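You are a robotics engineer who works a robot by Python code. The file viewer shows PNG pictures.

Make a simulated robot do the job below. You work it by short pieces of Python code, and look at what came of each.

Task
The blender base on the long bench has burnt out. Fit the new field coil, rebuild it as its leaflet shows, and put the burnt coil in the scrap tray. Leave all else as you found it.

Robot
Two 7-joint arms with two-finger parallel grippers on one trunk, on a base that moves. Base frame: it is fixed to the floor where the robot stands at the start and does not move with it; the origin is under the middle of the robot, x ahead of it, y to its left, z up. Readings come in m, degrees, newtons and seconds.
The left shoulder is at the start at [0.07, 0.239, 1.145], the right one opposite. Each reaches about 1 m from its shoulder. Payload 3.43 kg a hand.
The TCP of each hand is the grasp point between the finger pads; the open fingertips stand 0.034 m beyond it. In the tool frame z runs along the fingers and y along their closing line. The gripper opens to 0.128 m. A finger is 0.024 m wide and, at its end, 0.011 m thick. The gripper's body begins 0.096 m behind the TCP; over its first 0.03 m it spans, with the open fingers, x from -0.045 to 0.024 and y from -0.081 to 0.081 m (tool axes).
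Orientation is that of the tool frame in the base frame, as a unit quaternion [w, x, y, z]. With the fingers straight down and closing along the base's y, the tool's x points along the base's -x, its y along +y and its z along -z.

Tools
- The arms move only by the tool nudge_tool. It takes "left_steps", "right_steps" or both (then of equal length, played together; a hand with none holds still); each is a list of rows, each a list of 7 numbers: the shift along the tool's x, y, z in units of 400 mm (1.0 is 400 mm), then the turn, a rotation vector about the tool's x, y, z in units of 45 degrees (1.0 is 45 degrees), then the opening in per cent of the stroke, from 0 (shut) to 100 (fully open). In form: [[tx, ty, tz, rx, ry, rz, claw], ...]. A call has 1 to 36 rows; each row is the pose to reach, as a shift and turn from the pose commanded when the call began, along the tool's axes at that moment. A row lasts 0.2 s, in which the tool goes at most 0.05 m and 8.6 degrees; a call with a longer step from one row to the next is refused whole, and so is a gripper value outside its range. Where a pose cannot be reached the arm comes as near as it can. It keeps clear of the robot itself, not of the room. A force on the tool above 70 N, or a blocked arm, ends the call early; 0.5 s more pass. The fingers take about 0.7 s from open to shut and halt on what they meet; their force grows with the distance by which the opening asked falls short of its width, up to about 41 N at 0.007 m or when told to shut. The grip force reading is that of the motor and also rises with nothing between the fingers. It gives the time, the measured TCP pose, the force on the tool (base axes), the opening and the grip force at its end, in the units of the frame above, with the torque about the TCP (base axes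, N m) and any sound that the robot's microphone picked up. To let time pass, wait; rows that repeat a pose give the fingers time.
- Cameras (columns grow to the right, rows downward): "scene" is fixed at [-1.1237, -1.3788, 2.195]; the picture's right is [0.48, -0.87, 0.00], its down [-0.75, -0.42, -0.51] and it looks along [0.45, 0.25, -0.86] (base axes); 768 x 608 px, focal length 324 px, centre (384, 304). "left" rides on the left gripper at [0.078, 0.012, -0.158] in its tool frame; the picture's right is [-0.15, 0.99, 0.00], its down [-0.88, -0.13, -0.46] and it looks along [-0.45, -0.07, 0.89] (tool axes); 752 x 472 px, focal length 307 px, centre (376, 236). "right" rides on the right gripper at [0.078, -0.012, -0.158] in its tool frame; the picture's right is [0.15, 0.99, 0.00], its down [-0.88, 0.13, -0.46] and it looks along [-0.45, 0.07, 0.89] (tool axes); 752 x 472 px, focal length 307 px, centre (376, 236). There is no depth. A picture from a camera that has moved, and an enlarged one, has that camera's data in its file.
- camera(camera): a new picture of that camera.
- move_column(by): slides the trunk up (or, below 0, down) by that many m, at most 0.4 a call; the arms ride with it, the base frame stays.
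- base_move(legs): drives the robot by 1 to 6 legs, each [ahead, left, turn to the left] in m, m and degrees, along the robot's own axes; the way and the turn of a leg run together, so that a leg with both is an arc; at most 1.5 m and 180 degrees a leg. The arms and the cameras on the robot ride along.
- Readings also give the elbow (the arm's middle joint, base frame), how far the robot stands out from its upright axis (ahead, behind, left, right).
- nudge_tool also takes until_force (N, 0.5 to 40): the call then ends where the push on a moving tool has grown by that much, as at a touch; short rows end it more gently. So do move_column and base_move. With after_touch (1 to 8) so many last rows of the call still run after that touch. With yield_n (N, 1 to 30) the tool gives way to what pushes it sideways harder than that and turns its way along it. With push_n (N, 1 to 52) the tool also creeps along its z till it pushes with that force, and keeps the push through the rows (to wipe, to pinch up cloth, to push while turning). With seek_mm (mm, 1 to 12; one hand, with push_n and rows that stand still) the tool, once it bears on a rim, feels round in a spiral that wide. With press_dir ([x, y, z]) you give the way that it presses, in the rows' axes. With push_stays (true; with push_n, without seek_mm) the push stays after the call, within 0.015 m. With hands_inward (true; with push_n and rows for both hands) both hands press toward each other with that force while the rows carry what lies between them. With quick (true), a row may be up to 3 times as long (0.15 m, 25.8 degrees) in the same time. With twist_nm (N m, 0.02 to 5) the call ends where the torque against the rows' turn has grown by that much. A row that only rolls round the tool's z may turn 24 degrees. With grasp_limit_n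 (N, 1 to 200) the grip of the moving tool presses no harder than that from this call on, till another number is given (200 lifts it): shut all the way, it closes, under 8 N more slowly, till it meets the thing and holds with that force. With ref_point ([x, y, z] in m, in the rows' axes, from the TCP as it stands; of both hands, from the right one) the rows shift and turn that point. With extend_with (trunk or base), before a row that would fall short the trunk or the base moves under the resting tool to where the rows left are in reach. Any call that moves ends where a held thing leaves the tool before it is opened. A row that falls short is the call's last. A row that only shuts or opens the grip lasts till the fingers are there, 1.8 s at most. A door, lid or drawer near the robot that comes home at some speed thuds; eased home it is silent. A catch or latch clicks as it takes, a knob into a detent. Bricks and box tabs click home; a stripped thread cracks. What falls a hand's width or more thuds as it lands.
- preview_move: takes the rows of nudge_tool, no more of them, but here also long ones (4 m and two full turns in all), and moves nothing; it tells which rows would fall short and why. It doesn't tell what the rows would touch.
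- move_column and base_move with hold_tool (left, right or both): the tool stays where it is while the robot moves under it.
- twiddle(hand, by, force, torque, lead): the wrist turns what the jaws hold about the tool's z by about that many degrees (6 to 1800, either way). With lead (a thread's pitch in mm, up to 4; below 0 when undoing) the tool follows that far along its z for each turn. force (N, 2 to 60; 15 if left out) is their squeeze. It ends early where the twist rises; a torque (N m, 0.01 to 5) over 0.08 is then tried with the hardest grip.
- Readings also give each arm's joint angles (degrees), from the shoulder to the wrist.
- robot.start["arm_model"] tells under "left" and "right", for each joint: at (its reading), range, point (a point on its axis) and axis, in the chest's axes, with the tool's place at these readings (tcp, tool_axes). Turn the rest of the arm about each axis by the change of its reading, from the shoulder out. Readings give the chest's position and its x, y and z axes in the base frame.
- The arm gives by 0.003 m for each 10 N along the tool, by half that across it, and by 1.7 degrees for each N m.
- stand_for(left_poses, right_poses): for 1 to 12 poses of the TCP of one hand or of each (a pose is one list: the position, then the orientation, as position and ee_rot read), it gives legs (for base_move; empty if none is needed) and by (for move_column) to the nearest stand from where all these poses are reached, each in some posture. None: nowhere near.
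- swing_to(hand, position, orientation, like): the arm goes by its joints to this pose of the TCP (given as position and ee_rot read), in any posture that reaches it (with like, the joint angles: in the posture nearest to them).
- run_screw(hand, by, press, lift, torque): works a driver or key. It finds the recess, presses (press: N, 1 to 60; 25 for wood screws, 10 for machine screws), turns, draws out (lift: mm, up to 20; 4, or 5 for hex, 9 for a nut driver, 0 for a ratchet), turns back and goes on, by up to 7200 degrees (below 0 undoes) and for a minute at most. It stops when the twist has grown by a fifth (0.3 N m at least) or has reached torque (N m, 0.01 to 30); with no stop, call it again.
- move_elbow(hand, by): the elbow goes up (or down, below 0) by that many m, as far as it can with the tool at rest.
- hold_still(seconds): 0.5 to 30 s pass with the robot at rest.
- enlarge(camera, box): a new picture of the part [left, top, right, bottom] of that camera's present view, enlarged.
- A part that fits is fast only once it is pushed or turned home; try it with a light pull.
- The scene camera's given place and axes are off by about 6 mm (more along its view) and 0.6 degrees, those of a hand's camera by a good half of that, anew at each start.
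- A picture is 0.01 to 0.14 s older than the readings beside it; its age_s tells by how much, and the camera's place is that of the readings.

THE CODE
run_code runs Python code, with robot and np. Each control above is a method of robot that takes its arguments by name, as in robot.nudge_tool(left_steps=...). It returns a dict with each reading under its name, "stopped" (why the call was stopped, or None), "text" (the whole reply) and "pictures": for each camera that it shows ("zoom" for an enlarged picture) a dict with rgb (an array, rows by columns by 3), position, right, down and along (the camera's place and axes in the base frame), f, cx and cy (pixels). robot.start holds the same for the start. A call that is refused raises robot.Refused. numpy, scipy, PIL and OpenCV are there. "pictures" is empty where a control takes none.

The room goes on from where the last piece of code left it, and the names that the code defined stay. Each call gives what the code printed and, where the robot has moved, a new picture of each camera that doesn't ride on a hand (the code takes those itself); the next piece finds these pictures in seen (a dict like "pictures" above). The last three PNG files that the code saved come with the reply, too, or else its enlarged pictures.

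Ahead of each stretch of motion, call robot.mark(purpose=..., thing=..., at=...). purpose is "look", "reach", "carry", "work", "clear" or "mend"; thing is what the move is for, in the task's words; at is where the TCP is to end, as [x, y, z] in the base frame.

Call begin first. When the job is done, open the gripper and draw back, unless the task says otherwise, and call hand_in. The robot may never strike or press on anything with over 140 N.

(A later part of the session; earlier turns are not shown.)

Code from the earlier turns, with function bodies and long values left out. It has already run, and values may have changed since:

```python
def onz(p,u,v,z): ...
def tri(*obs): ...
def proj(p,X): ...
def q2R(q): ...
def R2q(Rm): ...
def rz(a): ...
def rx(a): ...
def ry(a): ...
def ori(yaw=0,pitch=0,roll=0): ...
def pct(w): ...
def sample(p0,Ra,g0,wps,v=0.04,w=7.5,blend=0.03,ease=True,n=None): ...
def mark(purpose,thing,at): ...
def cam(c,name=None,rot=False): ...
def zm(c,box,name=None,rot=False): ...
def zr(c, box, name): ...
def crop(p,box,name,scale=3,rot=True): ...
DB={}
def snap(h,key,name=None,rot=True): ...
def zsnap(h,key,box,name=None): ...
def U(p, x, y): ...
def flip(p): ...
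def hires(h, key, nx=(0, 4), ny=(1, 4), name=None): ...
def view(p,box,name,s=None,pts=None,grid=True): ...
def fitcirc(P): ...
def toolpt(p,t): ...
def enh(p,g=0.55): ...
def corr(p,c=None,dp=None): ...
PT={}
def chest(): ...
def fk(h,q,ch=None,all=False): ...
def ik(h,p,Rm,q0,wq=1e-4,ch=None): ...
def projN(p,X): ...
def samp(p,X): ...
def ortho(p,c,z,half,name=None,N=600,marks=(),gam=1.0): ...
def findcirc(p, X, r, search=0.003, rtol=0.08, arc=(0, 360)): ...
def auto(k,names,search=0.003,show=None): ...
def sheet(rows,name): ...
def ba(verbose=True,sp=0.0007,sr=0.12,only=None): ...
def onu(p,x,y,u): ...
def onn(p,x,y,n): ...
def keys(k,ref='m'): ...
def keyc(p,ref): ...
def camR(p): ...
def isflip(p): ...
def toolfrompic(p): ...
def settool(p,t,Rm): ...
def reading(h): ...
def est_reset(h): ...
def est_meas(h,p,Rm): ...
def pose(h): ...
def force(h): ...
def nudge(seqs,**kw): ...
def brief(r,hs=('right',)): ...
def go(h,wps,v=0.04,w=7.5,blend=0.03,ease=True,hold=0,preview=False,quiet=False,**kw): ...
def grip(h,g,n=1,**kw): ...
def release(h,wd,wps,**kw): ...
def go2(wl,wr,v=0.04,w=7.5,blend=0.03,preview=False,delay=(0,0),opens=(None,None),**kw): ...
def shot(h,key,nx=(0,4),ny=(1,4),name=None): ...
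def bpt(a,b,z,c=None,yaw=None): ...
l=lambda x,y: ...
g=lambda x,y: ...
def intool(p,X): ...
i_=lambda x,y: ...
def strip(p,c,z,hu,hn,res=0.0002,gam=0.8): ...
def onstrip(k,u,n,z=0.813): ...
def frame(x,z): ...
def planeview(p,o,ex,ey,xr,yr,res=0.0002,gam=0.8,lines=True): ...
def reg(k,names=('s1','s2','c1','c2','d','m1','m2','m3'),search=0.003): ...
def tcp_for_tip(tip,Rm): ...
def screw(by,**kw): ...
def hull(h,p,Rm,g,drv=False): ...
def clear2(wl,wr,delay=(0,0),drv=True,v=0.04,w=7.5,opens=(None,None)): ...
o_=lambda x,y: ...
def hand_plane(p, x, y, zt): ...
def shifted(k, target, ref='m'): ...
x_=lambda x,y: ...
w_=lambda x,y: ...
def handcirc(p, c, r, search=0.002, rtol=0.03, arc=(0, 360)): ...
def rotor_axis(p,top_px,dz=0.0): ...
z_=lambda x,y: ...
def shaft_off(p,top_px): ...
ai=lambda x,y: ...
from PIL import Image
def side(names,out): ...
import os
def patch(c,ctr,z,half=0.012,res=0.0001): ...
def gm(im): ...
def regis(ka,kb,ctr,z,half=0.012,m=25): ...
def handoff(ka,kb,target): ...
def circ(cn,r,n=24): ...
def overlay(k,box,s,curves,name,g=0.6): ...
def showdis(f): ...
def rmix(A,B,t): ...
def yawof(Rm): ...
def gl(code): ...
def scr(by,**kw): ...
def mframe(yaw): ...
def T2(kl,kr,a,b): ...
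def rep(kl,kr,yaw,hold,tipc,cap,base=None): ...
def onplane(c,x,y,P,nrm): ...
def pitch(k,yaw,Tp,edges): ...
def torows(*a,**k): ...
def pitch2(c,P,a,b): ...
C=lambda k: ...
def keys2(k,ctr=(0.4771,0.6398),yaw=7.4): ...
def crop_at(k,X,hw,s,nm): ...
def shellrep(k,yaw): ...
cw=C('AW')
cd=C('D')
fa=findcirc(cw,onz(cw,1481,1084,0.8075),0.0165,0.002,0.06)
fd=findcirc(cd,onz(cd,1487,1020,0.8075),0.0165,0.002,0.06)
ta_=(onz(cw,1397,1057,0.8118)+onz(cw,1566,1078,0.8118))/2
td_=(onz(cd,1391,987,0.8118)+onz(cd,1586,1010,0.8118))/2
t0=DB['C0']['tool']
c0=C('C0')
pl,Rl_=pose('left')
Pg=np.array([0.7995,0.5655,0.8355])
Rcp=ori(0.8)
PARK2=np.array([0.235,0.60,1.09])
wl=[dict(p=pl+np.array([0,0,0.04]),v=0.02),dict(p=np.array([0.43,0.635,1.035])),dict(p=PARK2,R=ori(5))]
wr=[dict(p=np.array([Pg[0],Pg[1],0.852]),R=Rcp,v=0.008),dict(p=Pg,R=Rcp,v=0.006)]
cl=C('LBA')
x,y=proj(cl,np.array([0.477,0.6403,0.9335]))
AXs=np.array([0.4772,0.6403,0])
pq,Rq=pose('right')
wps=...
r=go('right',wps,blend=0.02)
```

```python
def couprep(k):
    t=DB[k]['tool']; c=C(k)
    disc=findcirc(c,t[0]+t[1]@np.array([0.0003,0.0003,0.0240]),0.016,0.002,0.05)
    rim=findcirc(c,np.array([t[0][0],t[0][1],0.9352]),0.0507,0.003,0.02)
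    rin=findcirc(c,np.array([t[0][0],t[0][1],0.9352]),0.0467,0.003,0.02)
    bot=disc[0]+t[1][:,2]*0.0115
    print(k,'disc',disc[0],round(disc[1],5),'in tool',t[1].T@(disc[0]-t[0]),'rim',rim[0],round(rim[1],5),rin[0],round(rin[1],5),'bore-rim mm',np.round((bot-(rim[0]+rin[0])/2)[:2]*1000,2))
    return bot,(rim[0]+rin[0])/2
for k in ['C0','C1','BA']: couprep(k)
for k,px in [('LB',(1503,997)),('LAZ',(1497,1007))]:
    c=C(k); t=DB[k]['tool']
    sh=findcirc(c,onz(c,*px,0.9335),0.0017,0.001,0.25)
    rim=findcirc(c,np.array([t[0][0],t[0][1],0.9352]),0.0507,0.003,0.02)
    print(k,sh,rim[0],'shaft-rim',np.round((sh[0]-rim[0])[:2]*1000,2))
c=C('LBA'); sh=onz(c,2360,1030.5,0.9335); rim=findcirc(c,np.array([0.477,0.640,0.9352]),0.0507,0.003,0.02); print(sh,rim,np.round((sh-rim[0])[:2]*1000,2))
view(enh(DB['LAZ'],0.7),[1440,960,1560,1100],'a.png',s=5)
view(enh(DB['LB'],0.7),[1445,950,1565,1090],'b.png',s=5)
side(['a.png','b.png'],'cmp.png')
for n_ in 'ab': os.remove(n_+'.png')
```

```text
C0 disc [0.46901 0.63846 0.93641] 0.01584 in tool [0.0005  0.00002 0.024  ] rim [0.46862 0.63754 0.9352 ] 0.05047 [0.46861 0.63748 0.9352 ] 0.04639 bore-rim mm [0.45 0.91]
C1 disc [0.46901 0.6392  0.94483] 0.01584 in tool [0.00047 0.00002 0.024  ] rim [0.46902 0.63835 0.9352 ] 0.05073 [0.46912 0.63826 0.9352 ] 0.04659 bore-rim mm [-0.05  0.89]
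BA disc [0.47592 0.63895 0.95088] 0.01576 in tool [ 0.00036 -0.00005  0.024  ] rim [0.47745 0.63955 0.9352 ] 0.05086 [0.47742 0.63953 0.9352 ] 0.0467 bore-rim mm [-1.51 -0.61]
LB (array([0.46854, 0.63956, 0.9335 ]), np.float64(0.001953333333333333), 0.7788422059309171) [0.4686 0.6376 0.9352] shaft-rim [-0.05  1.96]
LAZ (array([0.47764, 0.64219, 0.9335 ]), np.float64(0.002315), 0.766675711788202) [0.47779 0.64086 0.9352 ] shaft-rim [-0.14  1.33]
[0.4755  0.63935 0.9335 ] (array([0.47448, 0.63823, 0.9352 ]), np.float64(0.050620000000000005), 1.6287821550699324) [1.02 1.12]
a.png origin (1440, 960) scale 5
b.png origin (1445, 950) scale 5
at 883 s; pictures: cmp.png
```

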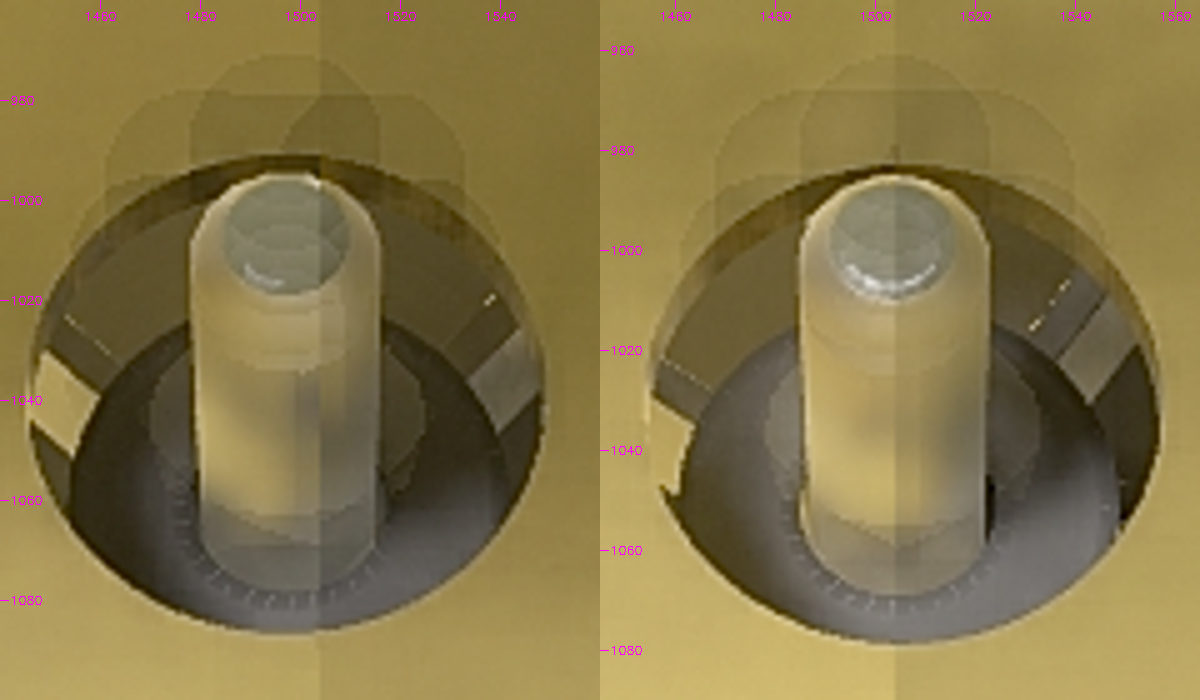

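```python
pq,Rq=pose('right')
P1=pq+np.array([0.0017,0.0009,0])
mark('work','drive coupling',[P1[0],P1[1],0.961])
r=go('right',[dict(p=P1+np.array([0,0,-0.002]),v=0.002),dict(p=np.array([P1[0],P1[1],0.9585]),v=0.0025)],until_force=6,blend=0.0005)
print([l for l in r['text'].splitlines() if not l.startswith(('left','right','chest','trunk','stands','robot'))])
shot('right','BA1'); shot('left','LBC')
view(enh(DB['BA1'],0.8),[1150,750,1850,1750],'a.png',s=0.8)
view(enh(DB['C0'],0.8),[1150,750,1850,1750],'b.png',s=0.8)
side(['a.png','b.png'],'cmp.png')
for n_ in 'ab': os.remove(n_+'.png')
couprep('BA1')
print(pose('right'))
```

```text
right p [0.47796 0.64019 0.97228] rd [1.1 0.  0.1] z [ 0.0006  -0.00201 -1.     ] yaw 0.8 F [-0.2  0.9 -1.1] T [ 0.05  0.01 -0.02] w 0.0307 gf 41.3 
   q [72.0, 36.1, -89.2, 113.4, -107.4, 86.8, -103.1] elb [0.8  0.53 1.24]
   t 885.0 {'stopped': "stopped in row 6 (right hand): the force on the tool changed by as much as was asked; the commanded pose now lies on the row's line, as far along as the tool got"}
['clock: 885.0', "stopped in row 6 (right hand): the force on the tool changed by as much as was asked; the commanded pose now lies on the row's line, as far along as the tool got"]
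a.png origin (1150, 750) scale 0.8
b.png origin (1150, 750) scale 0.8
BA1 disc [0.47811 0.63967 0.94813] 0.01576 in tool [ 0.00035 -0.00002  0.024  ] rim [0.47702 0.63903 0.9352 ] 0.05075 [0.47695 0.63897 0.9352 ] 0.04665 bore-rim mm [1.14 0.65]
(array([0.47807, 0.64008, 0.97213]), array([[ 0.01468, -0.99989,  0.00089],
       [-0.99989, -0.01468, -0.00224],
       [ 0.00225, -0.00086, -1.     ]]))
at 885 s; pictures: scene, cmp.png
```

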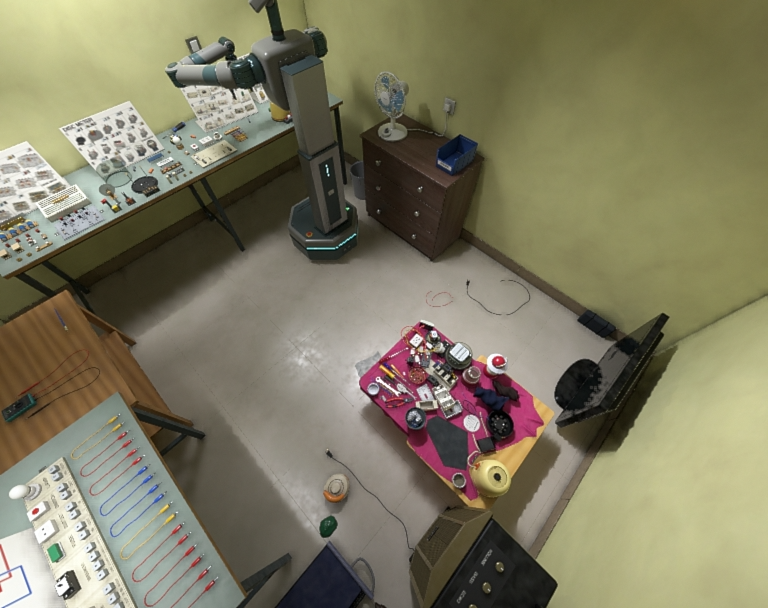

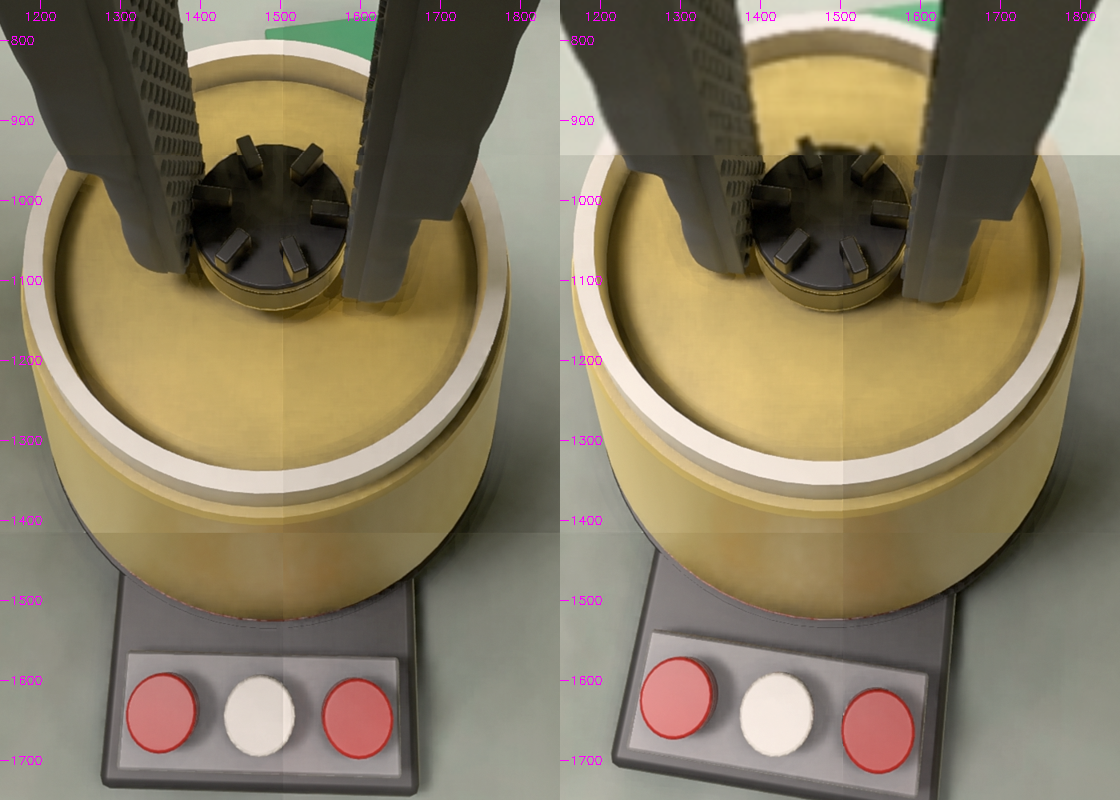

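```python
pq,Rq=pose('right')
P1=pq+np.array([-0.00085,-0.0002,0])
r=go('right',[dict(p=P1,v=0.001),dict(p=np.array([P1[0],P1[1],0.9585]),v=0.0025)],until_force=6,blend=0.0002)
print([l for l in r['text'].splitlines() if not l.startswith(('left','right','chest','trunk','stands','robot'))])
pq,Rq=pose('right')
if pq[2]>0.9675:
    r=nudge({'right':[(pq,Rq,0.0)]*2},push_n=8,seek_mm=2)
    brief(r)
shot('right','BA2')
view(enh(DB['BA2'],0.8),[1150,750,1850,1750],'a.png',s=0.8)
view(enh(DB['C0'],0.8),[1150,750,1850,1750],'b.png',s=0.8)
side(['a.png','b.png'],'cmp.png')
for n_ in 'ab': os.remove(n_+'.png')
couprep('BA2')
print(pose('right'))
```

```text
right p [0.47722 0.63989 0.9618 ] rd [0. 0. 0.] z [ 0.00106 -0.0025  -1.     ] yaw 0.8 F [-3.1 -1.5  0.2] T [-0.02  0.09  0.01] w 0.0307 gf 41.0 
   q [71.1, 35.9, -89.6, 112.7, -108.2, 86.1, -103.3] elb [0.8  0.53 1.23]
   t 887.2 {'stopped': "stopped in row 8 (right hand): the force on the tool changed by as much as was asked; the commanded pose now lies on the row's line, as far along as the tool got", 'heard': 'snap'}
['clock: 887.2', 'heard: snap', "stopped in row 8 (right hand): the force on the tool changed by as much as was asked; the commanded pose now lies on the row's line, as far along as the tool got"]
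a.png origin (1150, 750) scale 0.8
b.png origin (1150, 750) scale 0.8
BA2 disc [0.4769  0.63958 0.93798] 0.01573 in tool [ 0.00039 -0.00005  0.024  ] rim [0.47717 0.63935 0.9352 ] 0.0507 [0.47709 0.63927 0.9352 ] 0.04657 bore-rim mm [-0.22  0.24]
(array([0.47682, 0.64003, 0.96198]), array([[ 0.01482, -0.99989,  0.00097],
       [-0.99989, -0.01483, -0.00268],
       [ 0.0027 , -0.00093, -1.     ]]))
at 887 s; pictures: scene, cmp.png
```

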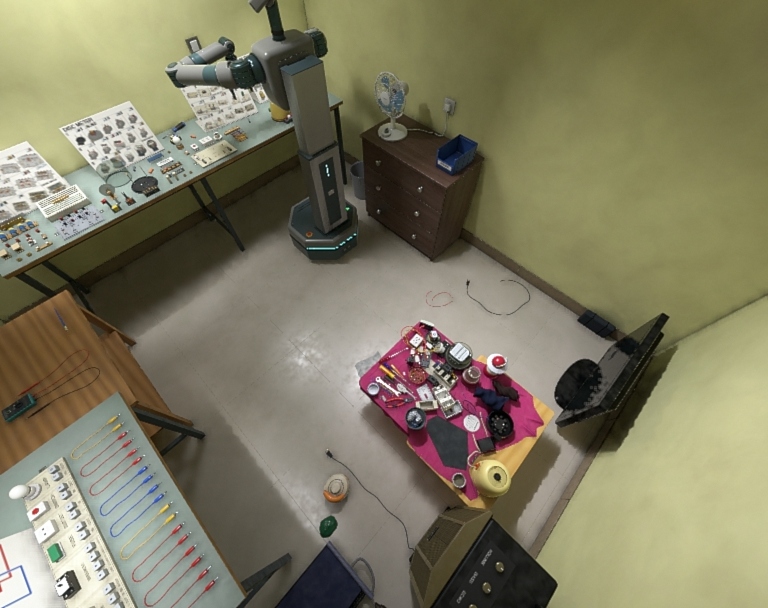

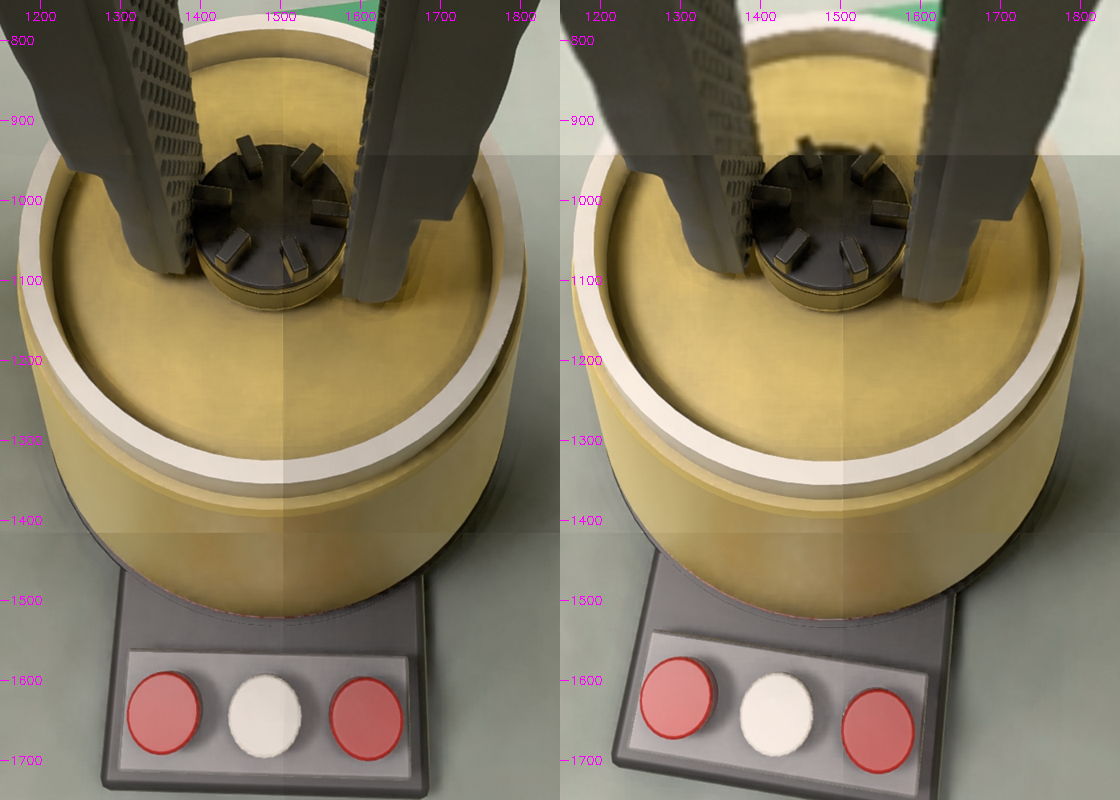

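```python
pq,Rq=pose('right')
r=nudge({'right':[(pq+np.array([0,0,d_]),Rq,0.0) for d_ in (0.0005,0.0010,0.0015,0.0015,0.0015)]},until_force=2.5)
brief(r)
print([l for l in r['text'].splitlines() if not l.startswith(('left','right','chest','trunk','stands','robot'))])
shot('right','BA3')
couprep('BA3')
view(enh(DB['BA3'],0.8),[1350,740,1650,1420],'a.png',s=1.2)
view(enh(DB['BA2'],0.8),[1350,740,1650,1420],'b.png',s=1.2)
side(['a.png','b.png'],'cmp.png')
for n_ in 'ab': os.remove(n_+'.png')
```

```text
right p [0.47695 0.63995 0.96181] rd [ 0.5 -0.3 -0. ] z [ 0.00109 -0.00283 -1.     ] yaw 0.8 F [-0.6 -0.8 -0.5] T [ 0.02  0.06 -0.01] w 0.0307 gf 41.2 
   q [71.1, 35.9, -89.6, 112.9, -108.4, 86.1, -103.2] elb [0.8  0.53 1.23]
   t 888.6 {'stopped': "stopped in row 4 (right hand): the force on the tool changed by as much as was asked; the commanded pose now lies on the row's line, as far along as the tool got"}
['clock: 888.6', "stopped in row 4 (right hand): the force on the tool changed by as much as was asked; the commanded pose now lies on the row's line, as far along as the tool got"]
BA3 disc [0.47671 0.63957 0.93799] 0.01576 in tool [ 0.00038 -0.00002  0.024  ] rim [0.47684 0.63946 0.9352 ] 0.05062 [0.47678 0.63943 0.9352 ] 0.04654 bore-rim mm [-0.09  0.1 ]
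a.png origin (1350, 740) scale 1.2
b.png origin (1350, 740) scale 1.2
at 889 s; pictures: scene, cmp.png
```

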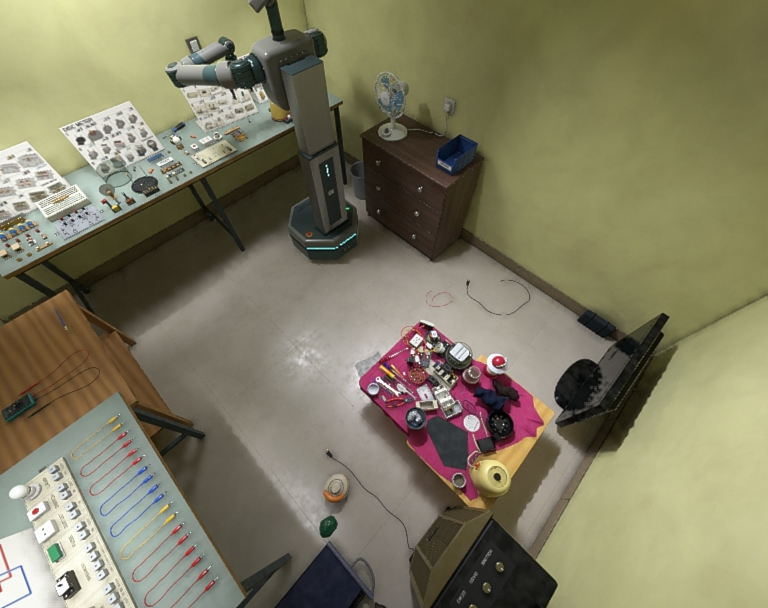

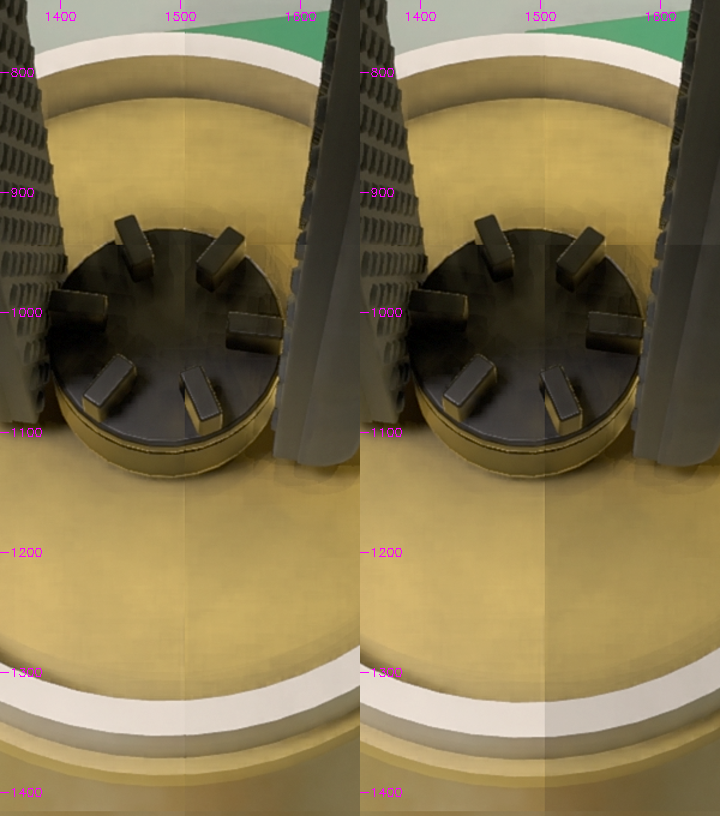

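```python
pq,Rq=pose('right')
Pend=np.array([0.66,0.62,1.11])
mark('clear','drive coupling',Pend)
r=release('right',0.05,[dict(p=pq+np.array([0,0,0.045]),v=0.02),dict(p=Pend,R=ori(0),g=pct(0.10))],blend=0.02)
shot('right','BB',nx=(0,4),ny=(0,4)); shot('left','LBD',nx=(0,4),ny=(0,4))
Image.fromarray(enh(DB['BB'],0.85)['rgb']).resize((1504,944),Image.LANCZOS).save('r.png')
Image.fromarray(enh(DB['LBD'],0.85)['rgb']).resize((1504,944),Image.LANCZOS).save('l.png')
Image.fromarray(enh(DB['A'],0.85)['rgb']).resize((1504,944),Image.LANCZOS).save('start.png')
```

```text
right p [0.66001 0.6204  1.10981] rd [ 0.   0.3 -0.1] z [-0.00101 -0.00133 -1.     ] yaw 0.0 F [ 0.3 -0.2  0.7] T [ 0.01 -0.04  0.  ] w 0.0995 gf 0.1 
   q [81.8, 61.4, -80.0, 121.4, -91.7, 94.3, -120.2] elb [0.93 0.42 1.32]
   t 892.8 {'stopped': None}
at 893 s; pictures: scene, r.png, l.png, start.png
```

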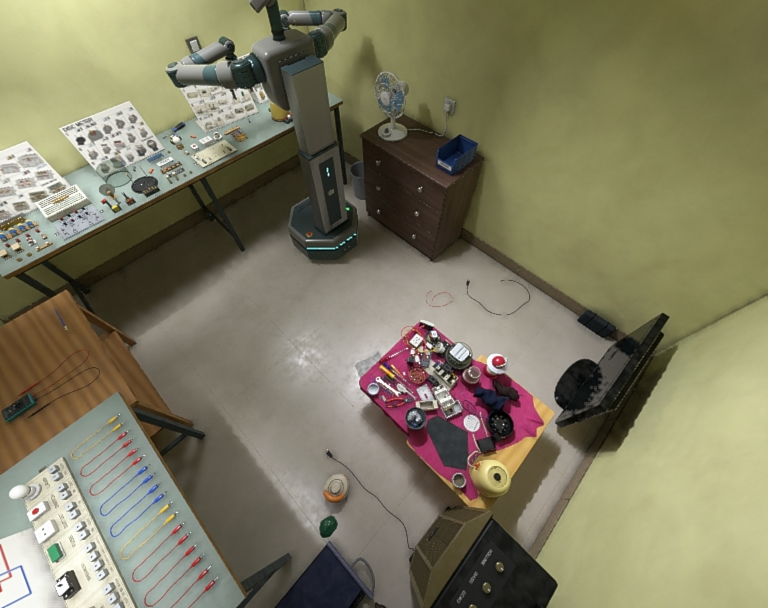

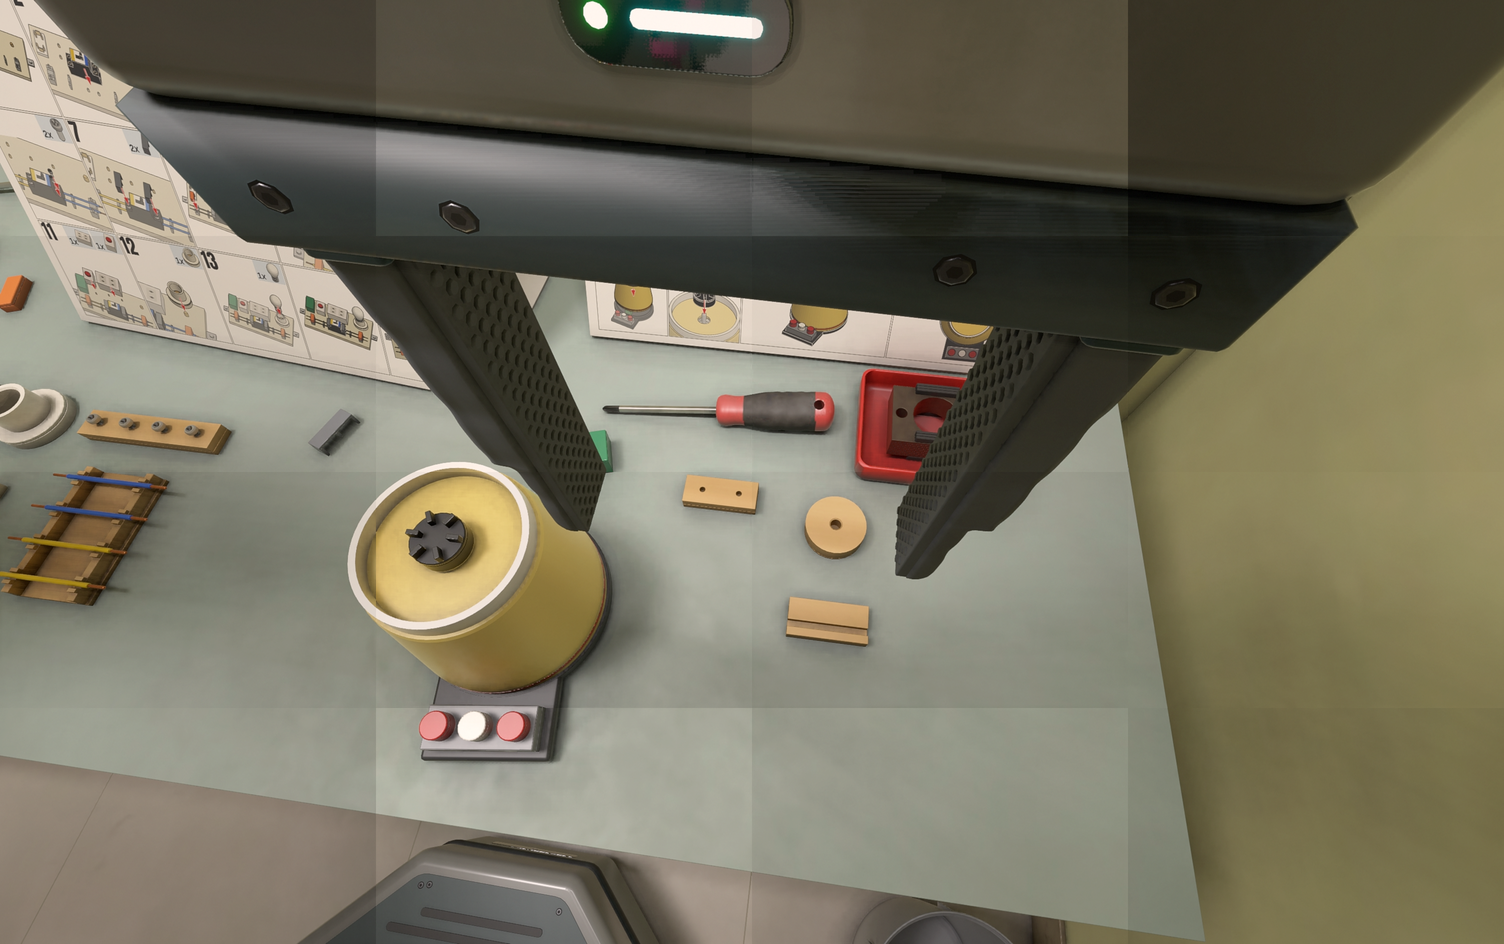

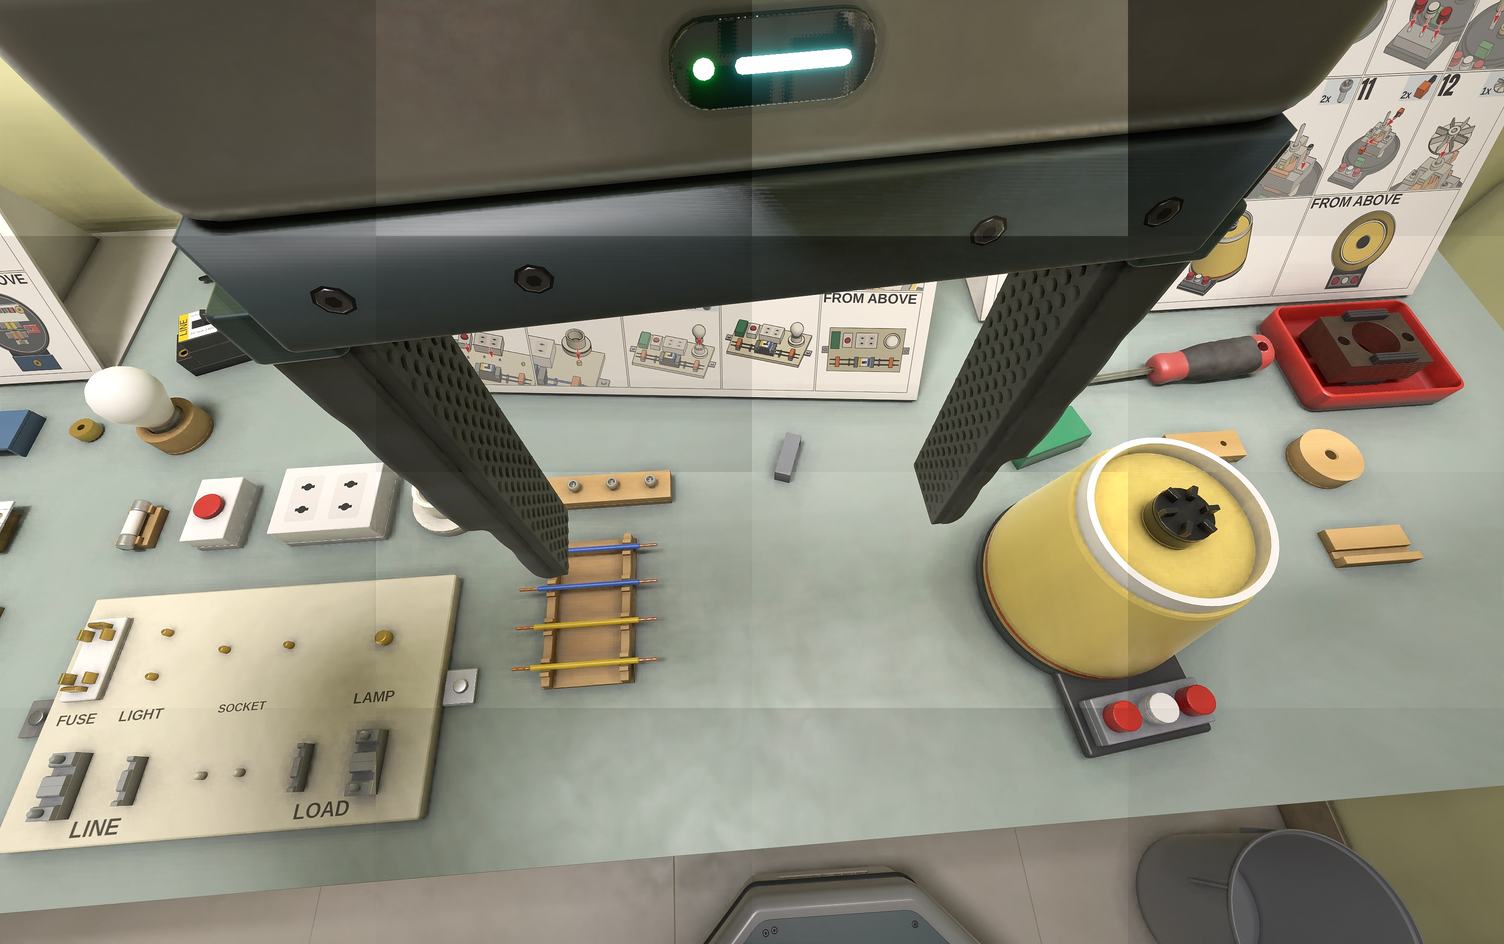

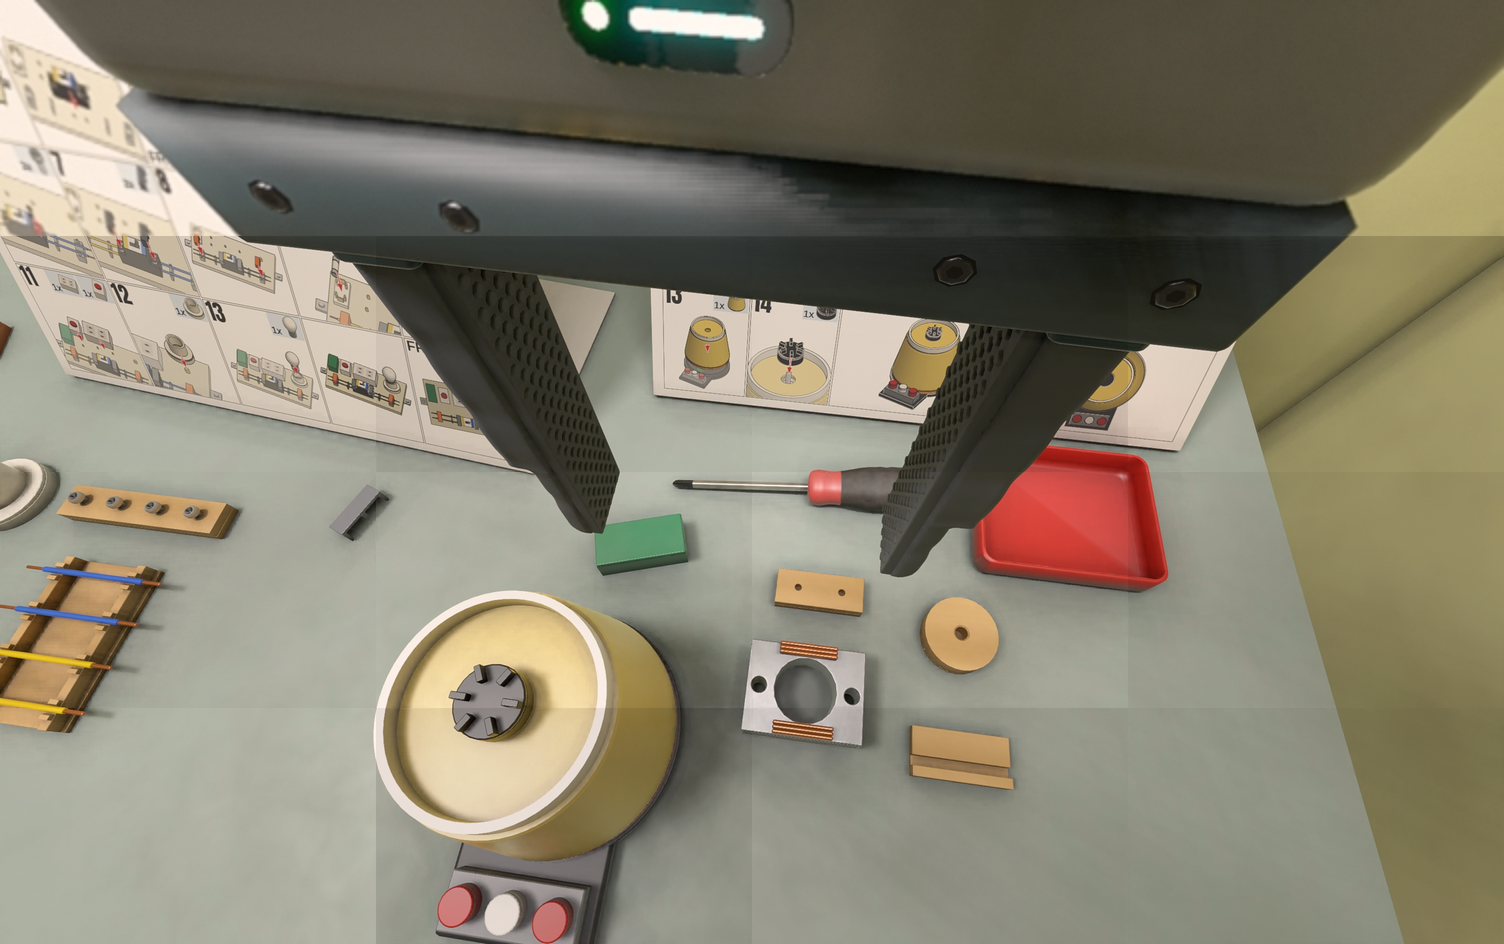

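```python
cb=C('BB'); ca=C('A'); cl=C('LBD')
def pr_(nm,a,b,z):
    X=onz(ca,a[0]*2,a[1]*2,z);Y=onz(cb,b[0]*2,b[1]*2,z); print(nm,np.round(X[:2],4),np.round(Y[:2],4),'moved mm',round(np.linalg.norm(X-Y)*1000,1))
pr_('driver tip',(673,484),(603,409),0.803)
pr_('driver collar',(809,488),(717,411),0.812)
pr_('screw block hole',(798,587),(702,489),0.8113)
pr_('round holder',(961,633),(835,524),0.8144)
pr_('brush holder corner',(912,726),(790,597),0.807)
pr_('tray corner',(980,563),(857,468),0.82)
pr_('white key',(503,913),(473,726),0.8415)
print('coupling now',tri((cb,437*2,539*2),(cl,1187*2,513*2)),'start',PT['cp'])
```

```text
driver tip [0.4988 0.8184] [0.498  0.8191] moved mm 1.0
driver collar [0.602  0.8256] [0.6005 0.8261] moved mm 1.5
screw block hole [0.6024 0.7491] [0.6012 0.7504] moved mm 1.7
round holder [0.7125 0.7326] [0.7114 0.7341] moved mm 1.9
brush holder corner [0.6836 0.6713] [0.6833 0.6727] moved mm 1.5
tray corner [0.7243 0.7814] [0.7245 0.7834] moved mm 2.0
white key [0.4711 0.5471] [0.4915 0.5498] moved mm 20.6
coupling now (array([0.47795, 0.63961, 0.93724]), [0.00044304556376181396, 0.00044304556376188406]) start [0.46836 0.63779 0.93672]
at 893 s; pictures: none, as the robot has not moved
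```

Request:
hand_in()

```text
Handed in.
```

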